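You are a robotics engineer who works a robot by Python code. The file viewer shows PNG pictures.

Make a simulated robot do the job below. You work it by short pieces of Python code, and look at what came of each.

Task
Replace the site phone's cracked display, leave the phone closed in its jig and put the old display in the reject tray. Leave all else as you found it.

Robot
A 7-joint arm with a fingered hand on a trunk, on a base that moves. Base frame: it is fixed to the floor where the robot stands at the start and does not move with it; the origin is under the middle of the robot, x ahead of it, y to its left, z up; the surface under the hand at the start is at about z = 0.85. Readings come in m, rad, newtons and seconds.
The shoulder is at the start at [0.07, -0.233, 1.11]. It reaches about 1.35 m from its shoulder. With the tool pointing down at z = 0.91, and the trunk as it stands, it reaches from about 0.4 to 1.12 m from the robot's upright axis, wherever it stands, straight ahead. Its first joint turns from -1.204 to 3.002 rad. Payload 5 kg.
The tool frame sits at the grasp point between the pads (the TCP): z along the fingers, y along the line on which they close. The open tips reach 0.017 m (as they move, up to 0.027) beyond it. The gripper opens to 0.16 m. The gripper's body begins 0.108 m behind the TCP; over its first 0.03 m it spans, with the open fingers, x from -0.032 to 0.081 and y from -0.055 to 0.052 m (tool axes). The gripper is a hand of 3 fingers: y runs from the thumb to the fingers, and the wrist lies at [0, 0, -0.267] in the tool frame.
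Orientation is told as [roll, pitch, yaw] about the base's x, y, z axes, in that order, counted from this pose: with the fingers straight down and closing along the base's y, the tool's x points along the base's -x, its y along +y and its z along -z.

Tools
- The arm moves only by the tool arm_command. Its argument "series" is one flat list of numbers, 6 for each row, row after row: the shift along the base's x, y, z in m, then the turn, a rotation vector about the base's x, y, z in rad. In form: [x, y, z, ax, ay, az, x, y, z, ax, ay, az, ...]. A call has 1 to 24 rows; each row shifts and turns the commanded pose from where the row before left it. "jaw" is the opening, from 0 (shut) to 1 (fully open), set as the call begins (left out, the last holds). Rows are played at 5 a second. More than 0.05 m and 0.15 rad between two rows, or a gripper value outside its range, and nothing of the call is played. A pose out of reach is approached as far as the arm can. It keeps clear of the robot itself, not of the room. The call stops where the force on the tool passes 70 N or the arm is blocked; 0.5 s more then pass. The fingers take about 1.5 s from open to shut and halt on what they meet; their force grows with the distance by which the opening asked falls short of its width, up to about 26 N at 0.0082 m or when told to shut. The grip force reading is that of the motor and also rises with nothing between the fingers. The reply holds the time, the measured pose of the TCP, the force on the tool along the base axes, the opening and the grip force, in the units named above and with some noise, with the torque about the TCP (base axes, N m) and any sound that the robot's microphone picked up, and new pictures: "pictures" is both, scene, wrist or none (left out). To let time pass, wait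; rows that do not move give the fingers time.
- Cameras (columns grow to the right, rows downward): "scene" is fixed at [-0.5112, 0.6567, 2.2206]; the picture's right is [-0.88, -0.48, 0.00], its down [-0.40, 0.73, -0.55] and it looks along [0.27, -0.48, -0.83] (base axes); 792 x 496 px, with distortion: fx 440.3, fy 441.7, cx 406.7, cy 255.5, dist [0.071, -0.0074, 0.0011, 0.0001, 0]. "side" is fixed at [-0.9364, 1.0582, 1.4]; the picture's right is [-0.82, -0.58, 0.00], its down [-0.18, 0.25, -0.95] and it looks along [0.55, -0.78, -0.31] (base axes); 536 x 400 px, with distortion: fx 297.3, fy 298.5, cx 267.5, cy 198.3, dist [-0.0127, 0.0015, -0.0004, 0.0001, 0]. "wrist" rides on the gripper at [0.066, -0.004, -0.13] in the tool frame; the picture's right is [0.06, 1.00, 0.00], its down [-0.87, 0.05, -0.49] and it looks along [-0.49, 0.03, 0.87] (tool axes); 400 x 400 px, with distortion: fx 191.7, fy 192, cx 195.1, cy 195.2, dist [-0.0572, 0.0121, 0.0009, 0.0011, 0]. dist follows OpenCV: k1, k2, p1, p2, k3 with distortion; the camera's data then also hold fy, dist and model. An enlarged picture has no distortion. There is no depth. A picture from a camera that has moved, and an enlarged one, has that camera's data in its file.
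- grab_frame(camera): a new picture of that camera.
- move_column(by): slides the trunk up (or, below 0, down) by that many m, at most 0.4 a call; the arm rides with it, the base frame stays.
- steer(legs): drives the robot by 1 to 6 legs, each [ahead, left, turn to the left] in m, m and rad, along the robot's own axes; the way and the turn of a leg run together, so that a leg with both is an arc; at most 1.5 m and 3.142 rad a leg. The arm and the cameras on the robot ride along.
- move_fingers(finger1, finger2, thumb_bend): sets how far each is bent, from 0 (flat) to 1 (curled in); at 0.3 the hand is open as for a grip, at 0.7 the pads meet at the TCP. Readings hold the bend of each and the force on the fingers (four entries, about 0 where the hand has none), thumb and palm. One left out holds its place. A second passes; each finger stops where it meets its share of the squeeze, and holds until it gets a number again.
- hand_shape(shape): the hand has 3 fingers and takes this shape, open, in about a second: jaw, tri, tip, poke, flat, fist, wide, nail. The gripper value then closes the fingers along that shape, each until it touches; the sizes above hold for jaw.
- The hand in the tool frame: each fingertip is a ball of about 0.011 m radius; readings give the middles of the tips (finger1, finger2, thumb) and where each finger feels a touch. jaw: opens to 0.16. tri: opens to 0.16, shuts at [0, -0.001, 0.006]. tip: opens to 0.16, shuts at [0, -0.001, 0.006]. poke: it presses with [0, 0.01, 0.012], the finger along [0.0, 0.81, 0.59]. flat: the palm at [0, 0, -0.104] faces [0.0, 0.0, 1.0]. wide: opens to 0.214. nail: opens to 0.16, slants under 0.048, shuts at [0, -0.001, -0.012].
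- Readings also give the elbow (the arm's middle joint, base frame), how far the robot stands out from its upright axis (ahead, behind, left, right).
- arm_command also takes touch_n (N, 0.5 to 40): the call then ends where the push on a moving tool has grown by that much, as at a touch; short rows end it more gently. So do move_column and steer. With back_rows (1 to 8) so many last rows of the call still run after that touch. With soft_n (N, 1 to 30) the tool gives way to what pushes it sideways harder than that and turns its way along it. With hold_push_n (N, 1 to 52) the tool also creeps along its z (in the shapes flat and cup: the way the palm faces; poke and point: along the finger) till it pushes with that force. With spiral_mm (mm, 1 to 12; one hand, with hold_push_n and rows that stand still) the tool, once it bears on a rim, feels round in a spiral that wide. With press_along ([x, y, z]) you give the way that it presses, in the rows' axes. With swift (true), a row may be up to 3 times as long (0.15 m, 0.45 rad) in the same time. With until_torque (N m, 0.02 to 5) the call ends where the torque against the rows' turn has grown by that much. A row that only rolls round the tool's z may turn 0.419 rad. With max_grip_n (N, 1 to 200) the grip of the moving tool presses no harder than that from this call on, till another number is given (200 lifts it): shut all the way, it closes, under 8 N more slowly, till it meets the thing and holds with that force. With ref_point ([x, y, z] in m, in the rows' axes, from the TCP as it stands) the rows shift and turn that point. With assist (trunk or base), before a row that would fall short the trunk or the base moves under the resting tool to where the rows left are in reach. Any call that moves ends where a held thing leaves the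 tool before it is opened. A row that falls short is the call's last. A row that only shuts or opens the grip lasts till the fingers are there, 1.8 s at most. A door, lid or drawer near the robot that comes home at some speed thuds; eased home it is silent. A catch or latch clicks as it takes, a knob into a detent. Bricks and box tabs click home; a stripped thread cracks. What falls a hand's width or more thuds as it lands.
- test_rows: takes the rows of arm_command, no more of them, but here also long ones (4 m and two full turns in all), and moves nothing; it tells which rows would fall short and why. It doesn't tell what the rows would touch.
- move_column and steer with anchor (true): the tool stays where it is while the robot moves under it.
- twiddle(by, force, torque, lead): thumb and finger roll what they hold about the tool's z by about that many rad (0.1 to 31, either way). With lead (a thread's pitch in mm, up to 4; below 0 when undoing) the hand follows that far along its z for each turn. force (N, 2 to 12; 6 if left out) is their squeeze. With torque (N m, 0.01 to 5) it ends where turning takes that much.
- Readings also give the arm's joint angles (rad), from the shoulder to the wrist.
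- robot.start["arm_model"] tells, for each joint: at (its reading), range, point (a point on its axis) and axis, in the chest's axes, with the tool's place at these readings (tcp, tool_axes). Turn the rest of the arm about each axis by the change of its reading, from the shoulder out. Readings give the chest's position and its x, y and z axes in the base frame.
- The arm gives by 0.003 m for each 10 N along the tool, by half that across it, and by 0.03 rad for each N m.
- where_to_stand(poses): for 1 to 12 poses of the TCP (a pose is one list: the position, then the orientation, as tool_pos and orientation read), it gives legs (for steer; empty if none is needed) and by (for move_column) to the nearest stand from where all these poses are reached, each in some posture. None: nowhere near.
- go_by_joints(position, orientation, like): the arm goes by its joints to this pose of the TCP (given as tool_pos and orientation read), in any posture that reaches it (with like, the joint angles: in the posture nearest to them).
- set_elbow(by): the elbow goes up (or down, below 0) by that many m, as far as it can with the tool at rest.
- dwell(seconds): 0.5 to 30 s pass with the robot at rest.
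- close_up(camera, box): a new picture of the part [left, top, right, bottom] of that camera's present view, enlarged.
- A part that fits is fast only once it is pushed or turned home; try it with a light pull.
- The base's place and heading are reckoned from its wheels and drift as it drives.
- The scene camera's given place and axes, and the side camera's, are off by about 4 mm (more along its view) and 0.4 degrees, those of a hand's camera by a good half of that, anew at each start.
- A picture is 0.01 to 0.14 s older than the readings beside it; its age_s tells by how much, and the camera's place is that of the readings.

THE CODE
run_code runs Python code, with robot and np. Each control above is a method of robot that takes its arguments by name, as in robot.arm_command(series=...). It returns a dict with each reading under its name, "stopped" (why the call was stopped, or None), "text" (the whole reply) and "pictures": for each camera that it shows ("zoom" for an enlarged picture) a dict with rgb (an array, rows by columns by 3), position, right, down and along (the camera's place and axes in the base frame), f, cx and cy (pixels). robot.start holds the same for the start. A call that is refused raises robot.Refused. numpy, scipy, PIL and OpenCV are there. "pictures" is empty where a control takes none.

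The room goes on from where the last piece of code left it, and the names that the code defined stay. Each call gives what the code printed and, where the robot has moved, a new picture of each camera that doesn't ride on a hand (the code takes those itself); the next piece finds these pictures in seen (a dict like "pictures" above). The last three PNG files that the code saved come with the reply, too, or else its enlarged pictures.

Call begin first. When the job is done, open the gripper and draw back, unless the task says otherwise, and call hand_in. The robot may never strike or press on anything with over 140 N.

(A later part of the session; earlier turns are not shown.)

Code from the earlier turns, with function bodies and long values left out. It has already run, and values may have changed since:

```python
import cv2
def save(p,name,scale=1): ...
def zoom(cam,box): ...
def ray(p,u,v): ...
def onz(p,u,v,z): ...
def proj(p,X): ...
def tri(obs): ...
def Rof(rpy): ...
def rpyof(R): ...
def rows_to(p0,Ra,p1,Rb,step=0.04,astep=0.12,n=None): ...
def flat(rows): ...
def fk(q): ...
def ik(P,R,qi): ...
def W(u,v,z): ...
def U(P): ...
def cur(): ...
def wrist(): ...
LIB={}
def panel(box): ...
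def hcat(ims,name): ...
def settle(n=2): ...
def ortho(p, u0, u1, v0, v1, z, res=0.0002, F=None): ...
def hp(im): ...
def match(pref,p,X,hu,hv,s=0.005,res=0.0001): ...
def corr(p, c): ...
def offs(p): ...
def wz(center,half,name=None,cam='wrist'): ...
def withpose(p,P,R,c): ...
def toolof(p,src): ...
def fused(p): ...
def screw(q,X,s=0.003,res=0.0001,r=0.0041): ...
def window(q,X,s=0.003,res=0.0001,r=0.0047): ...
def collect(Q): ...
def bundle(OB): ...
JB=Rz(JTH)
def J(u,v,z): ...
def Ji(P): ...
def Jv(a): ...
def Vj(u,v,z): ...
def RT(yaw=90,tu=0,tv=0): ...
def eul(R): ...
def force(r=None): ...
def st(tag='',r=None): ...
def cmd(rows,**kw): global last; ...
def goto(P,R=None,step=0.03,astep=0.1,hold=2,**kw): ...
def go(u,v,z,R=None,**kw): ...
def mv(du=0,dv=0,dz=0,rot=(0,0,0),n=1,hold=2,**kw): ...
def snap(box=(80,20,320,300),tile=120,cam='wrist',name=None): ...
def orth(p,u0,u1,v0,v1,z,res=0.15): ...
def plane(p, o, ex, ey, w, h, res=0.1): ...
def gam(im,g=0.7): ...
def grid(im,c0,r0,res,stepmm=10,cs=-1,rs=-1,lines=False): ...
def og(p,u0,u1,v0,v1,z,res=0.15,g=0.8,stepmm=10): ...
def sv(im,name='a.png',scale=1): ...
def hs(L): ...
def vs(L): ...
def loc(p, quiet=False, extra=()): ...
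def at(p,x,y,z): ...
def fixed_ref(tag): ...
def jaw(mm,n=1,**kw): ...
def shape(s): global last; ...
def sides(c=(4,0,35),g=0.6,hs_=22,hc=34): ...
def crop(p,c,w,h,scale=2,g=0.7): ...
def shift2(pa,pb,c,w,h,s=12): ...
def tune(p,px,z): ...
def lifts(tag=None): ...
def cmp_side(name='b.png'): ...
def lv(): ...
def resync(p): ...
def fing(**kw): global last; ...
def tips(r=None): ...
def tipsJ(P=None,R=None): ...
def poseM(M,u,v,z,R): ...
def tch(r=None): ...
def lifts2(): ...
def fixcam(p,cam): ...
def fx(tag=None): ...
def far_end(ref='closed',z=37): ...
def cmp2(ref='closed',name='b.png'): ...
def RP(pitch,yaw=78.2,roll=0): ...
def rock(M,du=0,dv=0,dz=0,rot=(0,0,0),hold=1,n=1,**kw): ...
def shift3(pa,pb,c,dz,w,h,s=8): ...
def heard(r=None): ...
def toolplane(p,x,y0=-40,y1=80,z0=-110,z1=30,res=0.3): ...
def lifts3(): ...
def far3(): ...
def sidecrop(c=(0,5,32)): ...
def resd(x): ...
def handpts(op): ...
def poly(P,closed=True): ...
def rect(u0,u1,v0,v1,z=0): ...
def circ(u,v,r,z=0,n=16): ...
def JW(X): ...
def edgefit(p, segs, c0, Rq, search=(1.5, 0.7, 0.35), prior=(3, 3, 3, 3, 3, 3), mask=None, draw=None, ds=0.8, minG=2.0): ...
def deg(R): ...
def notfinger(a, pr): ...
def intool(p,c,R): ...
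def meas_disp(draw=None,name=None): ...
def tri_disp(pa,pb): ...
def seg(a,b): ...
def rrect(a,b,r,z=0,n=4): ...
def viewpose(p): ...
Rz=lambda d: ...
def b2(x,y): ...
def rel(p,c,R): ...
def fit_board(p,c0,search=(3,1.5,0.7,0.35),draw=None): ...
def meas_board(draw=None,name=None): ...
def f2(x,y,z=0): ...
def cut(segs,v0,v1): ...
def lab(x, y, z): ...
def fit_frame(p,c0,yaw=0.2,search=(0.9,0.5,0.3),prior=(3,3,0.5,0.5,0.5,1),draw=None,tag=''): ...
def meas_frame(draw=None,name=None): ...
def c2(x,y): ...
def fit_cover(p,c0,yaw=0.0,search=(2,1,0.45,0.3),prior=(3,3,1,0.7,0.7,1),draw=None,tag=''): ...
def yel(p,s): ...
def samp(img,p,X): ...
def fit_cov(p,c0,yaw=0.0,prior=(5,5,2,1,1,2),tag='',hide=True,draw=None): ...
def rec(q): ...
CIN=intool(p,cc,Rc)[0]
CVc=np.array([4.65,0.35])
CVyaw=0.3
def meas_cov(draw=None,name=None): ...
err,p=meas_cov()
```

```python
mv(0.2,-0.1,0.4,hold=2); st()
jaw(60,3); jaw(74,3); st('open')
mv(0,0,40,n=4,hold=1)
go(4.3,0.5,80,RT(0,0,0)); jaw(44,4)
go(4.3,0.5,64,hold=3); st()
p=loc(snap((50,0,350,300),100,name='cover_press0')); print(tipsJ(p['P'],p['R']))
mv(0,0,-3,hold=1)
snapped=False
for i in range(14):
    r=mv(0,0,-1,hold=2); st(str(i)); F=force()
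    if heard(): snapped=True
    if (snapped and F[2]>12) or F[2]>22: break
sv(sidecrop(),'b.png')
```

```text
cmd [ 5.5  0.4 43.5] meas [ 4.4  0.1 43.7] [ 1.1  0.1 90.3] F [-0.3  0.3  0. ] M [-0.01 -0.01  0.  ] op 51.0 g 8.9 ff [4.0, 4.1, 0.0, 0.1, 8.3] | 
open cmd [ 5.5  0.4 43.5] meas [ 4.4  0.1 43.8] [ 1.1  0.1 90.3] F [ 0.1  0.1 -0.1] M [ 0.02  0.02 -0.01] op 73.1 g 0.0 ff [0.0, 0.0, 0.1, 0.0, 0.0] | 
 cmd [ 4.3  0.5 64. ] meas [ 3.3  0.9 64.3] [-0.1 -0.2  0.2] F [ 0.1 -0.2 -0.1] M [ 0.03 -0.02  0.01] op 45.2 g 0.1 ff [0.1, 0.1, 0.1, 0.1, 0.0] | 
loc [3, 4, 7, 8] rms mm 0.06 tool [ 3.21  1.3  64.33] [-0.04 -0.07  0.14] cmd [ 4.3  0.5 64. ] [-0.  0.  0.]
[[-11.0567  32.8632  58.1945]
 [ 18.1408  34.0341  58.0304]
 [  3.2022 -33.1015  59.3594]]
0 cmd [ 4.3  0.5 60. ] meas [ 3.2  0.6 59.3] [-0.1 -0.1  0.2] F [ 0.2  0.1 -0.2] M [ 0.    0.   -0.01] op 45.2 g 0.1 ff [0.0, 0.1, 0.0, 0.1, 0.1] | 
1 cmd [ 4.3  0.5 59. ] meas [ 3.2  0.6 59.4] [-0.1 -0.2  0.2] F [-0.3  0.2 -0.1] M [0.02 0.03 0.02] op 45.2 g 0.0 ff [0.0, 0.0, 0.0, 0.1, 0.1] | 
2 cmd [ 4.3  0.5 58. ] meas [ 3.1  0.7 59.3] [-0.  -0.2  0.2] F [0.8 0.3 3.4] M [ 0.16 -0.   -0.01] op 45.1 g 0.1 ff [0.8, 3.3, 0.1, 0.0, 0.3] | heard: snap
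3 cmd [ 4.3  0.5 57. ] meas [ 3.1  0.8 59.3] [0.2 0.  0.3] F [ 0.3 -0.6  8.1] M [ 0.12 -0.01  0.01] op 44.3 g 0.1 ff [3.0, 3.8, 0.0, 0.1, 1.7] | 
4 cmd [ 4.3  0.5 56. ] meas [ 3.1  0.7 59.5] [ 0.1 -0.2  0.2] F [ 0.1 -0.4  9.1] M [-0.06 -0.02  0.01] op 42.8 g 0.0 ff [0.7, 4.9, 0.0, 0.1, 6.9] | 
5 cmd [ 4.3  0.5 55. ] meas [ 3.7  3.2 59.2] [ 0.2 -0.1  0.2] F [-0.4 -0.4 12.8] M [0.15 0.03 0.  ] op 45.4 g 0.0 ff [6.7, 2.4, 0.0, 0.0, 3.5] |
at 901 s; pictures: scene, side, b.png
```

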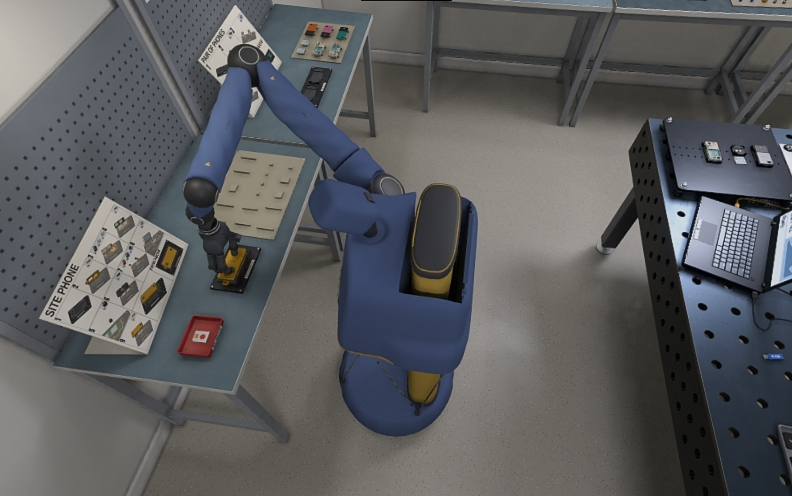

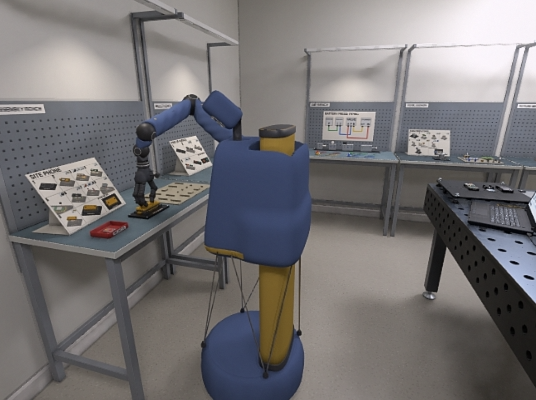

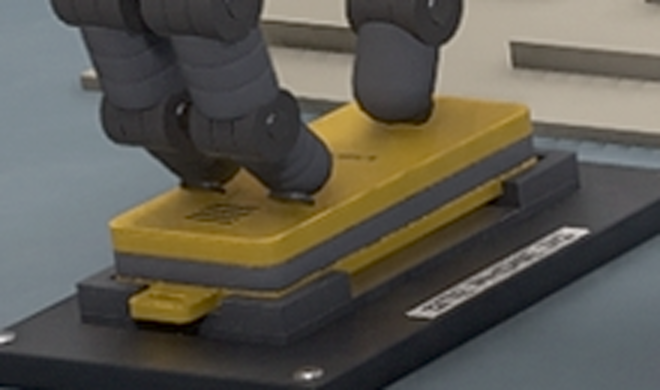

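```python
mv(0,0,8,n=4,hold=1); mv(0,0,20,n=2,hold=1); jaw(74,4)
go(4.6,0.8,80,RT(90.3,0,1)); go(4.6,0.8,56,hold=2)
p=loc(snap((70,0,330,290),90)); cc,Rc=fit_cov(p,(4.3,0.5,41.2),yaw=0.3)
d=cc-Ji(p['P']); mv(d[0],d[1],d[2]+2.4,n=5,hold=2,touch_n=2); st()
p=loc(snap((70,0,330,290),90)); cc,Rc=fit_cov(p,(4.3,0.5,41.2),yaw=0.3)
im0=sidecrop(); sv(im0,'b.png')
```

```text
loc [4, 5, 6, 7, 8] rms mm 0.04 tool [ 3.25  1.26 55.12] [ 0.71  0.07 90.53] cmd [ 4.6  0.8 56. ] [ 1.   -0.01 90.3 ]
 cover [ 4.54  0.26 41.11] [0.02 0.03 0.29] rms 0.057 in tool [ 0.99 -1.46 13.99] [ 0.68 -0.1   0.23] tool [ 3.25  1.26 55.12] [ 0.71  0.07 90.53]
 cmd [ 5.9 -0.2 44.4] meas [ 5.1  0.4 45. ] [ 0.6  0.1 90.5] F [-0.1 -0.2 -0. ] M [ 0.01 -0.   -0.03] op 73.9 g 0.2 ff [0.0, 0.0, 0.0, 0.1, 0.0] | 
loc [5, 6, 7, 8] rms mm 0.04 tool [ 4.78  0.56 44.25] [ 0.73  0.06 90.51] cmd [ 5.9  -0.2  44.39] [ 1.   -0.01 90.3 ]
 cover [ 4.57  0.26 41.1 ] [0.   0.07 0.28] rms 0.031 in tool [0.3  0.17 3.15] [ 0.66 -0.07  0.22] tool [ 4.78  0.56 44.25] [ 0.73  0.06 90.51]
at 911 s; pictures: scene, side, b.png
```

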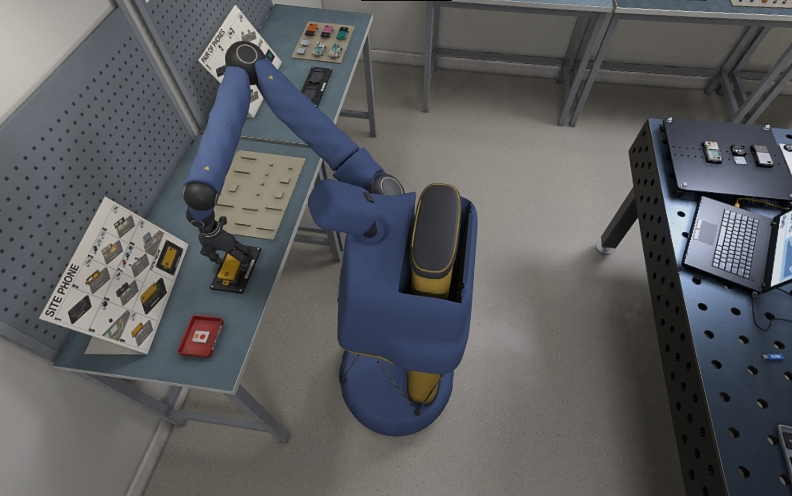

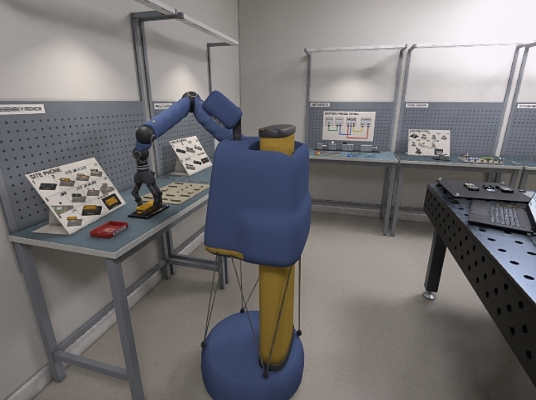

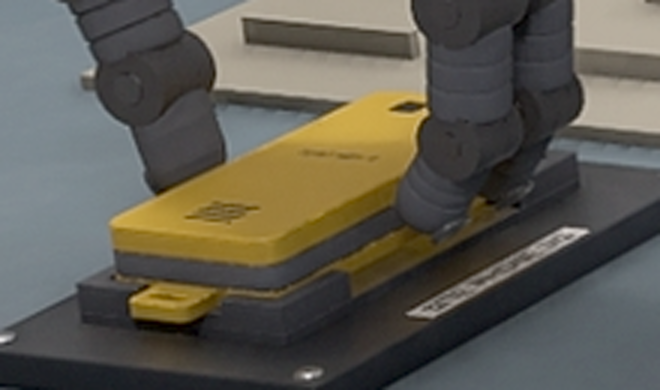

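```python
mv(0,0,-0.5,hold=1)
jaw(62,3,max_grip_n=10); jaw(0,8,max_grip_n=10); st('closed')
im0=sidecrop()
mv(0,0,2.4,n=4,hold=6); st('lift'); print(force())
im1=sidecrop(); print(lifts())
p=loc(snap((70,0,330,290),90)); cc,Rc=fit_cov(p,(4.5,0.3,43),yaw=0.3)
mv(0,0,-2.4,n=4,hold=3); st('down')
im2=sidecrop()
p=loc(snap((70,0,330,290),90)); cc,Rc=fit_cov(p,(4.5,0.3,41.2),yaw=0.3)
sv(vs([im0,im1,im2]),'b.png')
```

```text
closed cmd [ 5.9 -0.2 43.9] meas [ 4.8  0.1 44.5] [ 0.7  0.1 90.5] F [0.1 0.  0. ] M [-0.02  0.03  0.02] op 50.7 g 9.7 ff [4.5, 4.5, 0.0, 0.1, 9.3] | 
lift cmd [ 5.9 -0.2 46.3] meas [ 4.   0.2 45.9] [ 0.6  0.1 90.5] F [-0.   0.  -1.8] M [-0.02 -0.03 -0.03] op 50.6 g 9.8 ff [4.6, 4.5, 0.0, 0.0, 9.1] | 
[-0.0189  0.0066 -1.8   ]
grille [0.7  0.98 0.92] tab [-0.23  0.97  0.97] far [0.   0.98 1.  ] near [-0.46  0.72  0.99]
loc [5, 6, 7, 8] rms mm 0.04 tool [ 4.59 -0.22 44.78] [ 0.7   0.05 90.51] cmd [ 5.9  -0.2  46.29] [ 1.   -0.01 90.3 ]
 cover [ 4.06 -0.13 42.02] [ 0.01 -0.25  0.31] rms 0.035 in tool [-0.1   0.49  2.77] [ 0.96 -0.07  0.2 ] tool [ 4.59 -0.22 44.78] [ 0.7   0.05 90.51]
down cmd [ 5.9 -0.2 43.9] meas [ 5.2  0.4 44.2] [ 0.7  0.1 90.5] F [ 0.3 -1.  -0.1] M [-0.02  0.05  0.  ] op 50.6 g 9.2 ff [4.7, 4.5, 0.1, 0.0, 9.3] | 
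loc [5, 6, 7, 8] rms mm 0.05 tool [ 4.11  0.34 43.88] [ 0.75  0.11 90.5 ] cmd [ 5.9  -0.2  43.89] [ 1.   -0.01 90.3 ]
 cover [ 3.61  0.32 41.21] [-0.03 -0.02  0.29] rms 0.034 in tool [0.01 0.47 2.68] [ 0.77 -0.08  0.21] tool [ 4.11  0.34 43.88] [ 0.75  0.11 90.5 ]
at 919 s; pictures: scene, side, b.png
```

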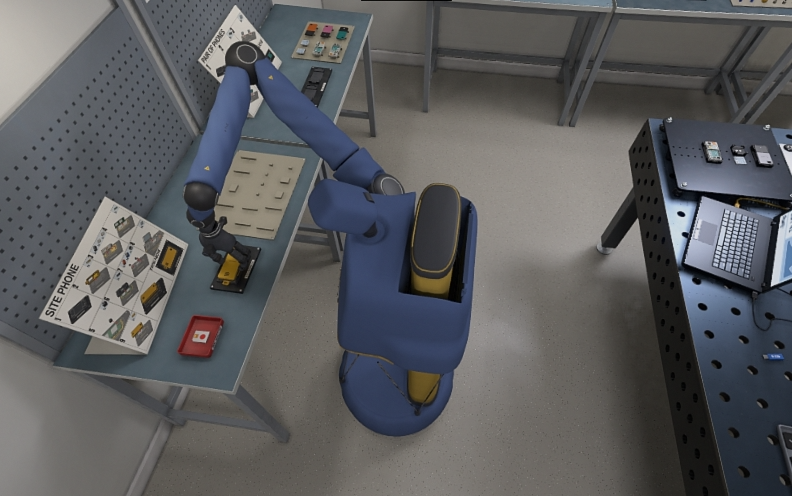

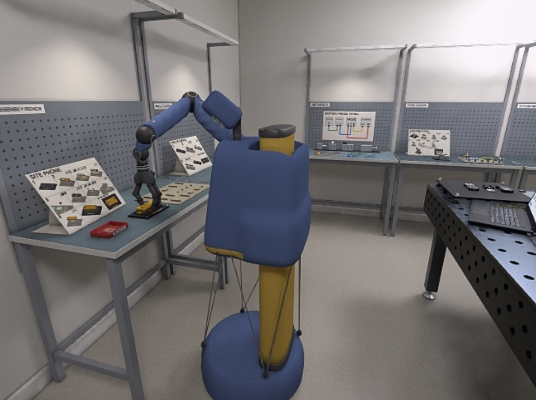

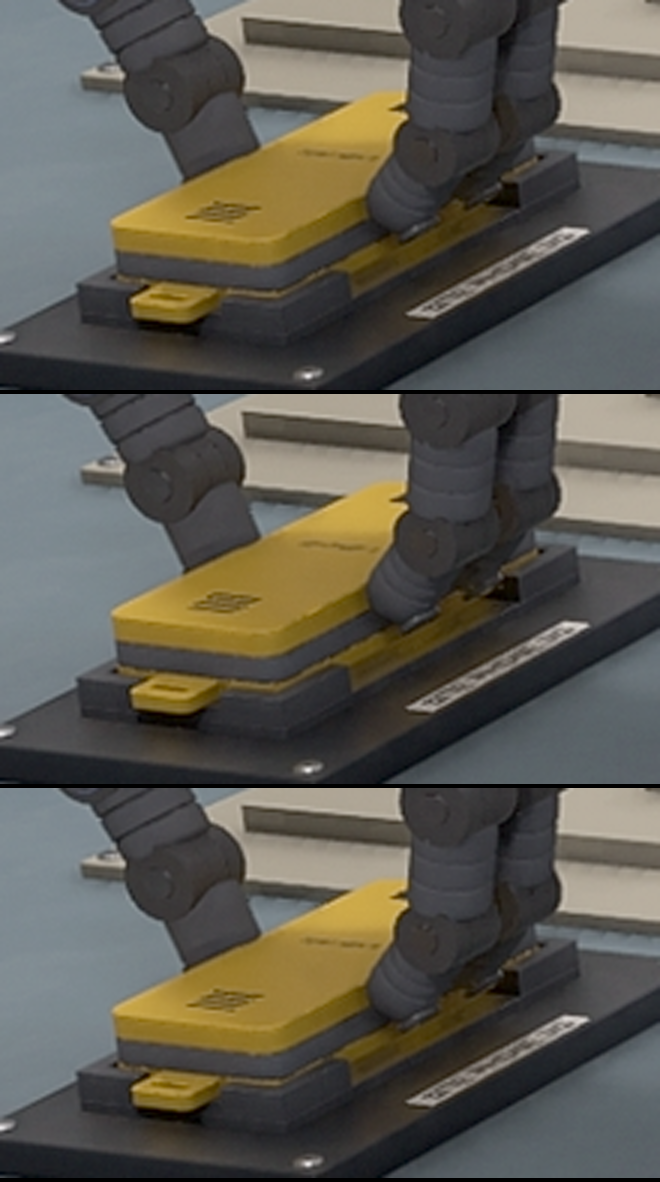

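```python
mv(0.3,-0.2,0,hold=1); jaw(60,3); jaw(76,3); st('open')
mv(0,0,45,n=5,hold=1); jaw(160,8)
ref=LIB['side0']; goto(ref['P'],ref['R'],hold=3); p2=loc(snap((60,0,340,300),90,name='closed_side'))
print(lifts())
sv(vs([og(p2,-48,36,-70,84,41.2,res=0.13),og(LIB['side0'],-48,36,-70,84,41.2,res=0.13)]),'a.png')
ref=LIB['tray2']; print(Ji(ref['P']).round(1),eul(ref['R']).round(1), Ji(LIB['tray1']['P']).round(1))
sv(hs([gam(LIB['tray1']['rgb'],0.8),gam(ref['rgb'],0.8)]),'b.png',0.6)
```

```text
open cmd [ 6.2 -0.4 43.9] meas [ 4.3  0.5 43.3] [ 0.6  0.1 90.5] F [ 0.2  0.  -0.1] M [-0.03  0.02 -0.02] op 75.1 g 0.1 ff [0.0, 0.1, 0.1, 0.0, 0.1] | 
loc [3, 4, 5, 6] rms mm 0.09 tool [ 9.18 -1.17 85.05] [ -0.36 -34.89   0.34] cmd [10.48 -1.44 85.22] [ -0.07 -34.92   0.3 ]
grille [-1.16 -0.    0.93] tab [-0.69 -0.    0.97] far [-0.47 -0.    0.93] near [-0.69 -0.24  0.99]
[ 19.  289.5  80.6] [ 0.4 -0.2 90.2] [ 18.9 199.6  79.9]
at 930 s; pictures: scene, side, a.png, b.png
```

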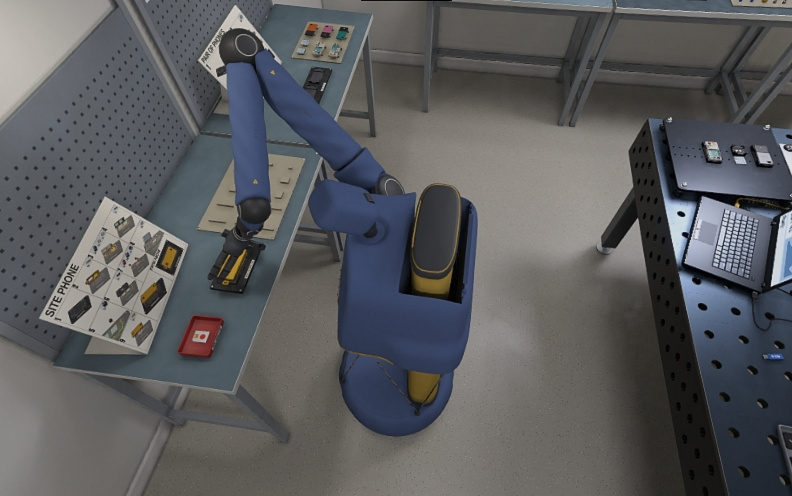

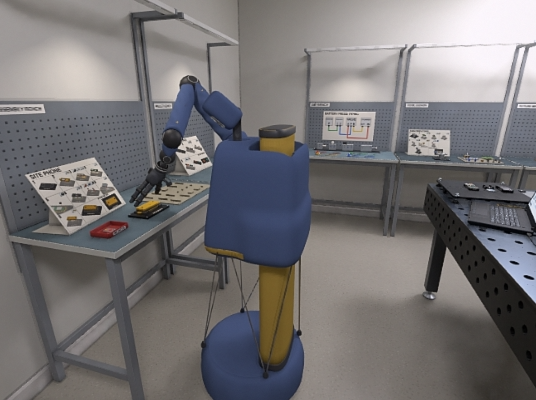

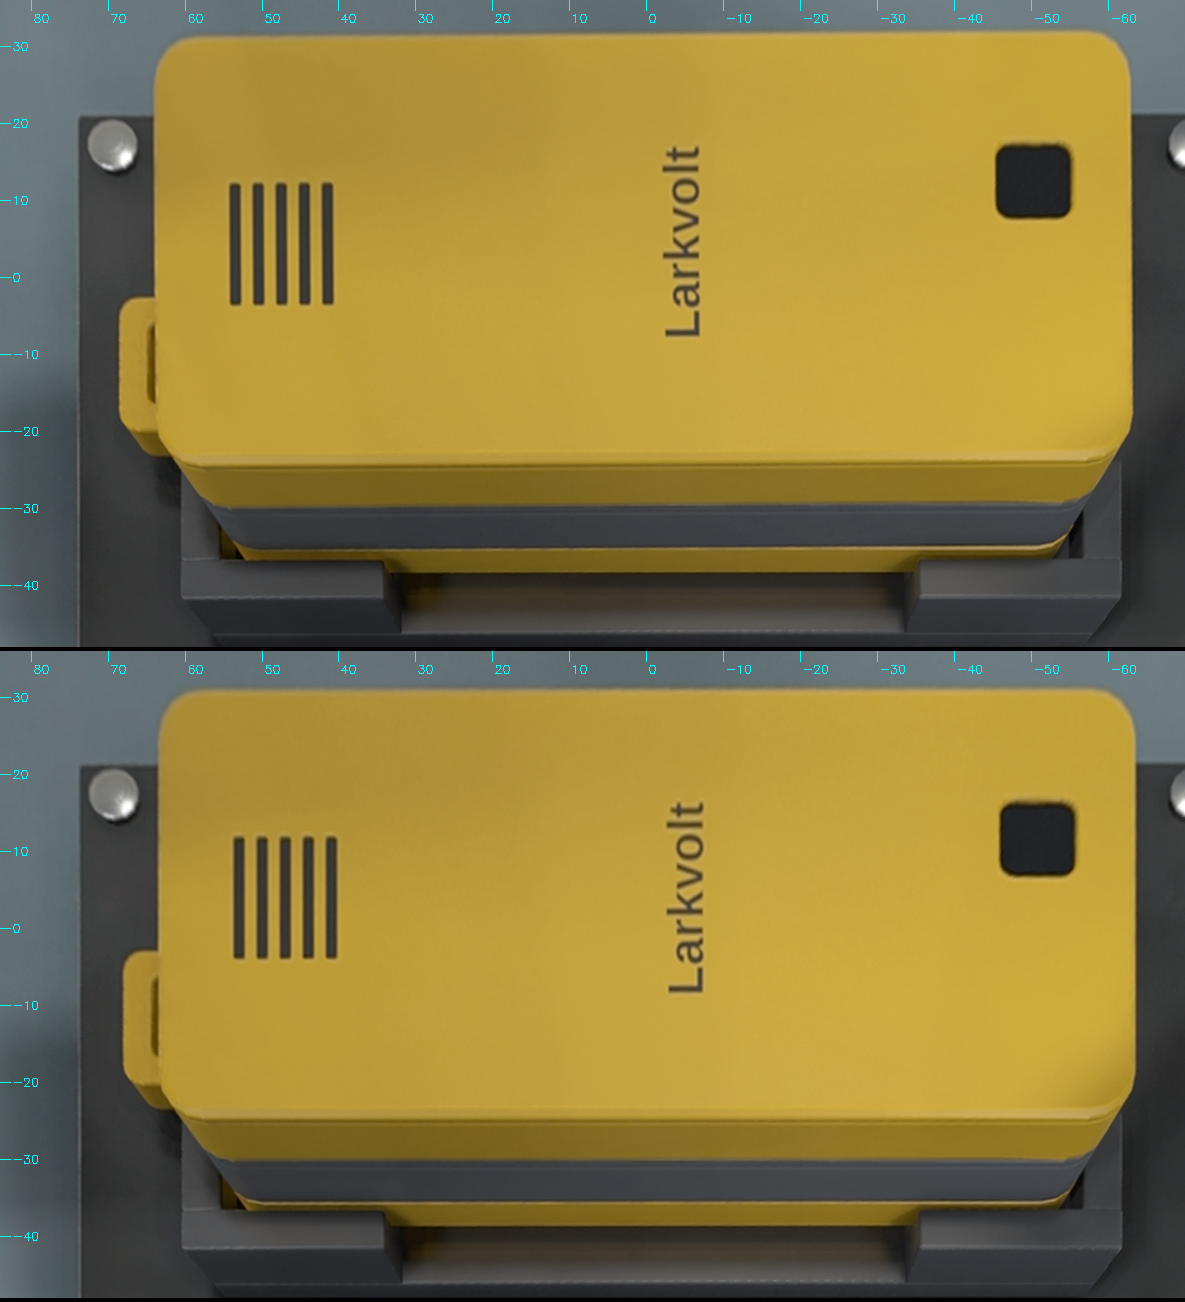

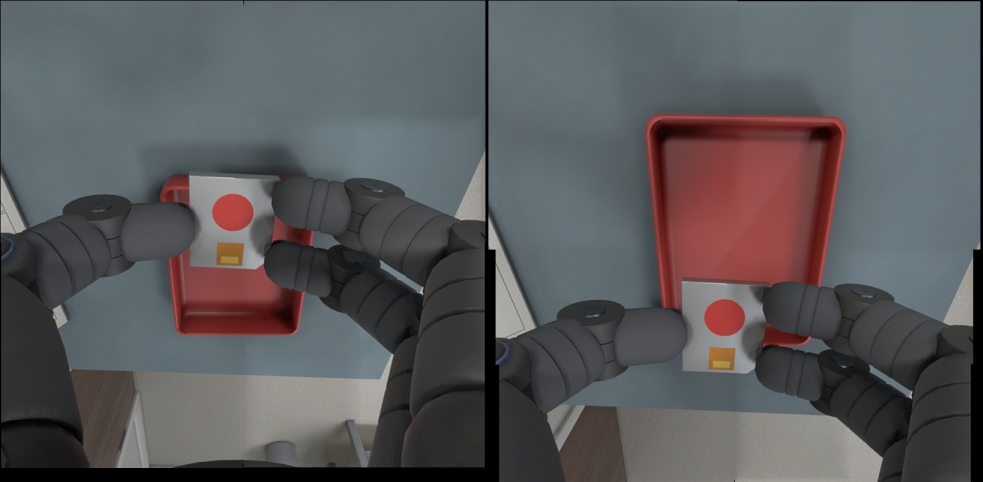

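```python
go(0,0,130,RT(30,0,0)); go(-40,20,240,RT(90,0,0),step=0.03,hold=3); st()
robot.dwell(seconds=2.0); st('end')
a=robot.close_up(camera='scene',box=[150,130,330,380])['pictures']['zoom']['rgb']
b=robot.close_up(camera='scene',box=[170,305,235,365])['pictures']['zoom']['rgb']
d=robot.close_up(camera='scene',box=[200,235,270,300])['pictures']['zoom']['rgb']
sv(hs([a,b,d]),'a.png')
s0=robot.start['pictures']['scene']['rgb'] if 'scene' in robot.start.get('pictures',{}) else LIB['sc0']['rgb']
sv(vs([s0,robot.grab_frame(camera='scene')['pictures']['scene']['rgb']]),'b.png')
```

```text
cmd [-40.  20. 240.] meas [-40.5  17.9 240.9] [-0.2 -0.2 89.8] F [0.1 0.1 0.1] M [ 0.02  0.05 -0.02] op 158.7 g 0.1 ff [0.0, 0.0, 0.1, 0.0, 0.0] | 
end cmd [-40.  20. 240.] meas [-40.5  17.9 240.9] [-0.2 -0.2 89.8] F [0.1 0.1 0.1] M [ 0.02  0.05 -0.02] op 158.7 g 0.1 ff [0.0, 0.0, 0.1, 0.0, 0.0] |
at 937 s; pictures: scene, side, b.png
```

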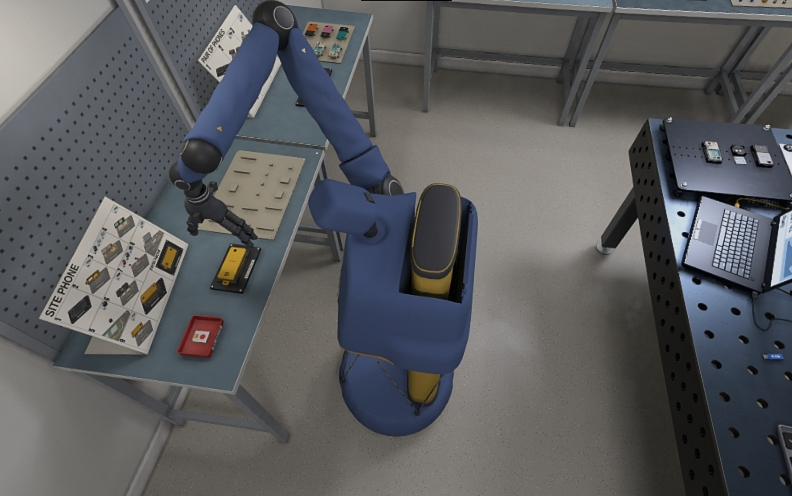

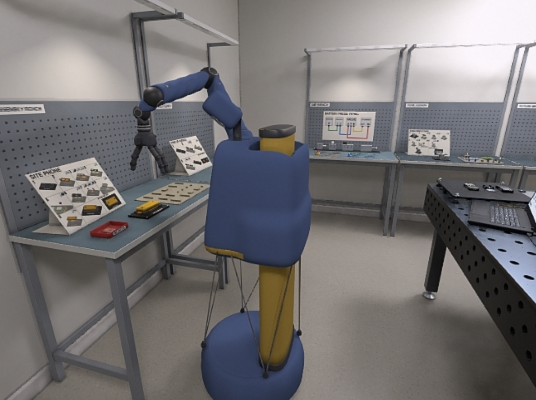

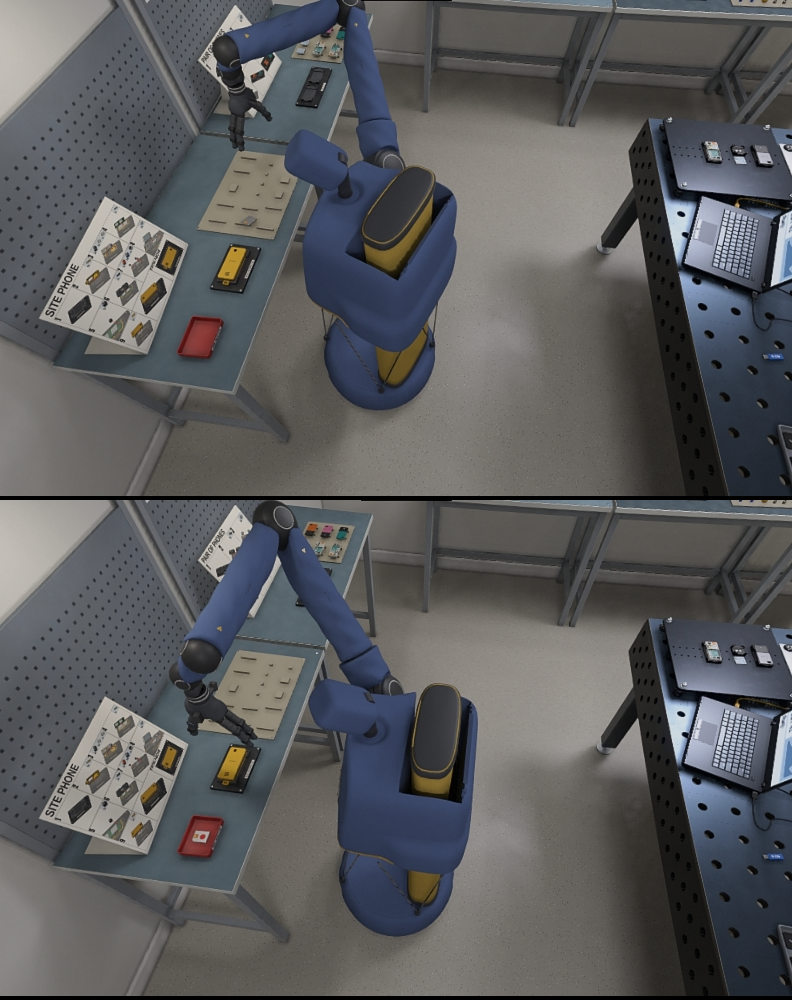

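```python
sv(hs([cv2.resize(x,(int(x.shape[1]*500/x.shape[0]),500)) for x in (a,b,d)]),'final.png')
```

```text
at 937 s; pictures: none, as the robot has not moved
```

```python
r1=robot.close_up(camera='scene',box=[165,305,240,365])
r2=robot.close_up(camera='scene',box=[195,235,275,300])
r3=robot.close_up(camera='side',box=[80,175,200,250])
print(a.shape,b.shape,d.shape)
```

```text
(498, 792, 3) (498, 792, 3) (498, 792, 3)
at 937 s; pictures: 2880_zoom.png, 2881_zoom.png, 2882_zoom.png
```

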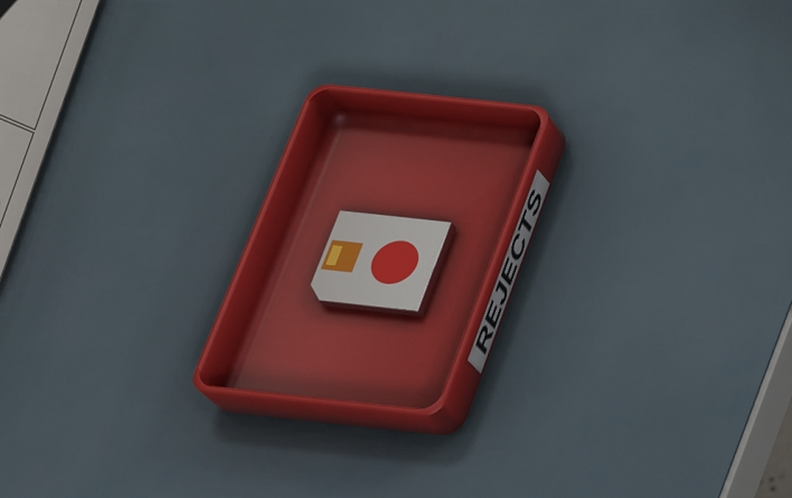

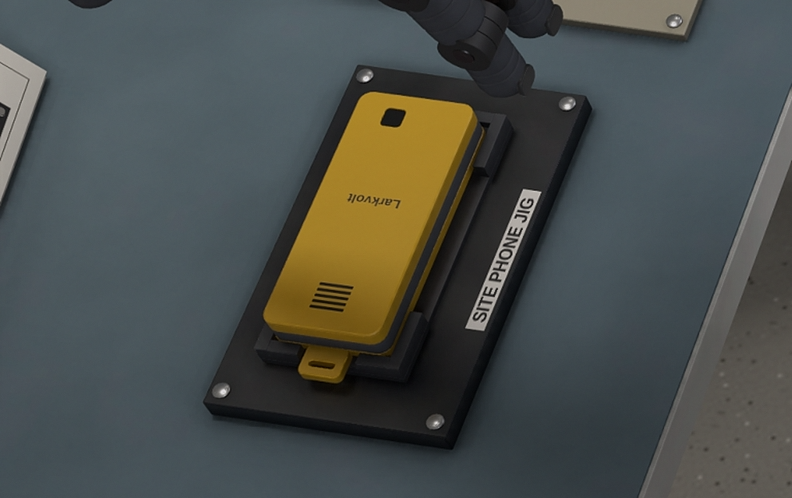

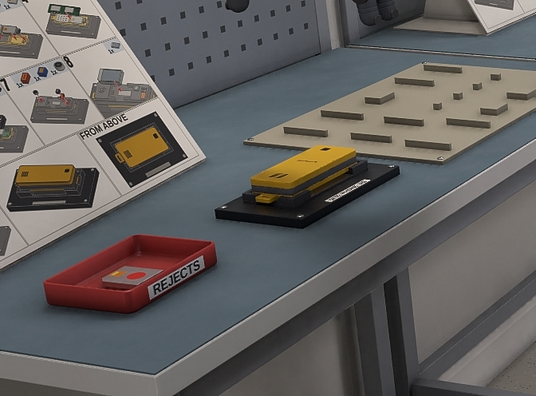

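Request:
hand_in()

```text
Handed in.
```

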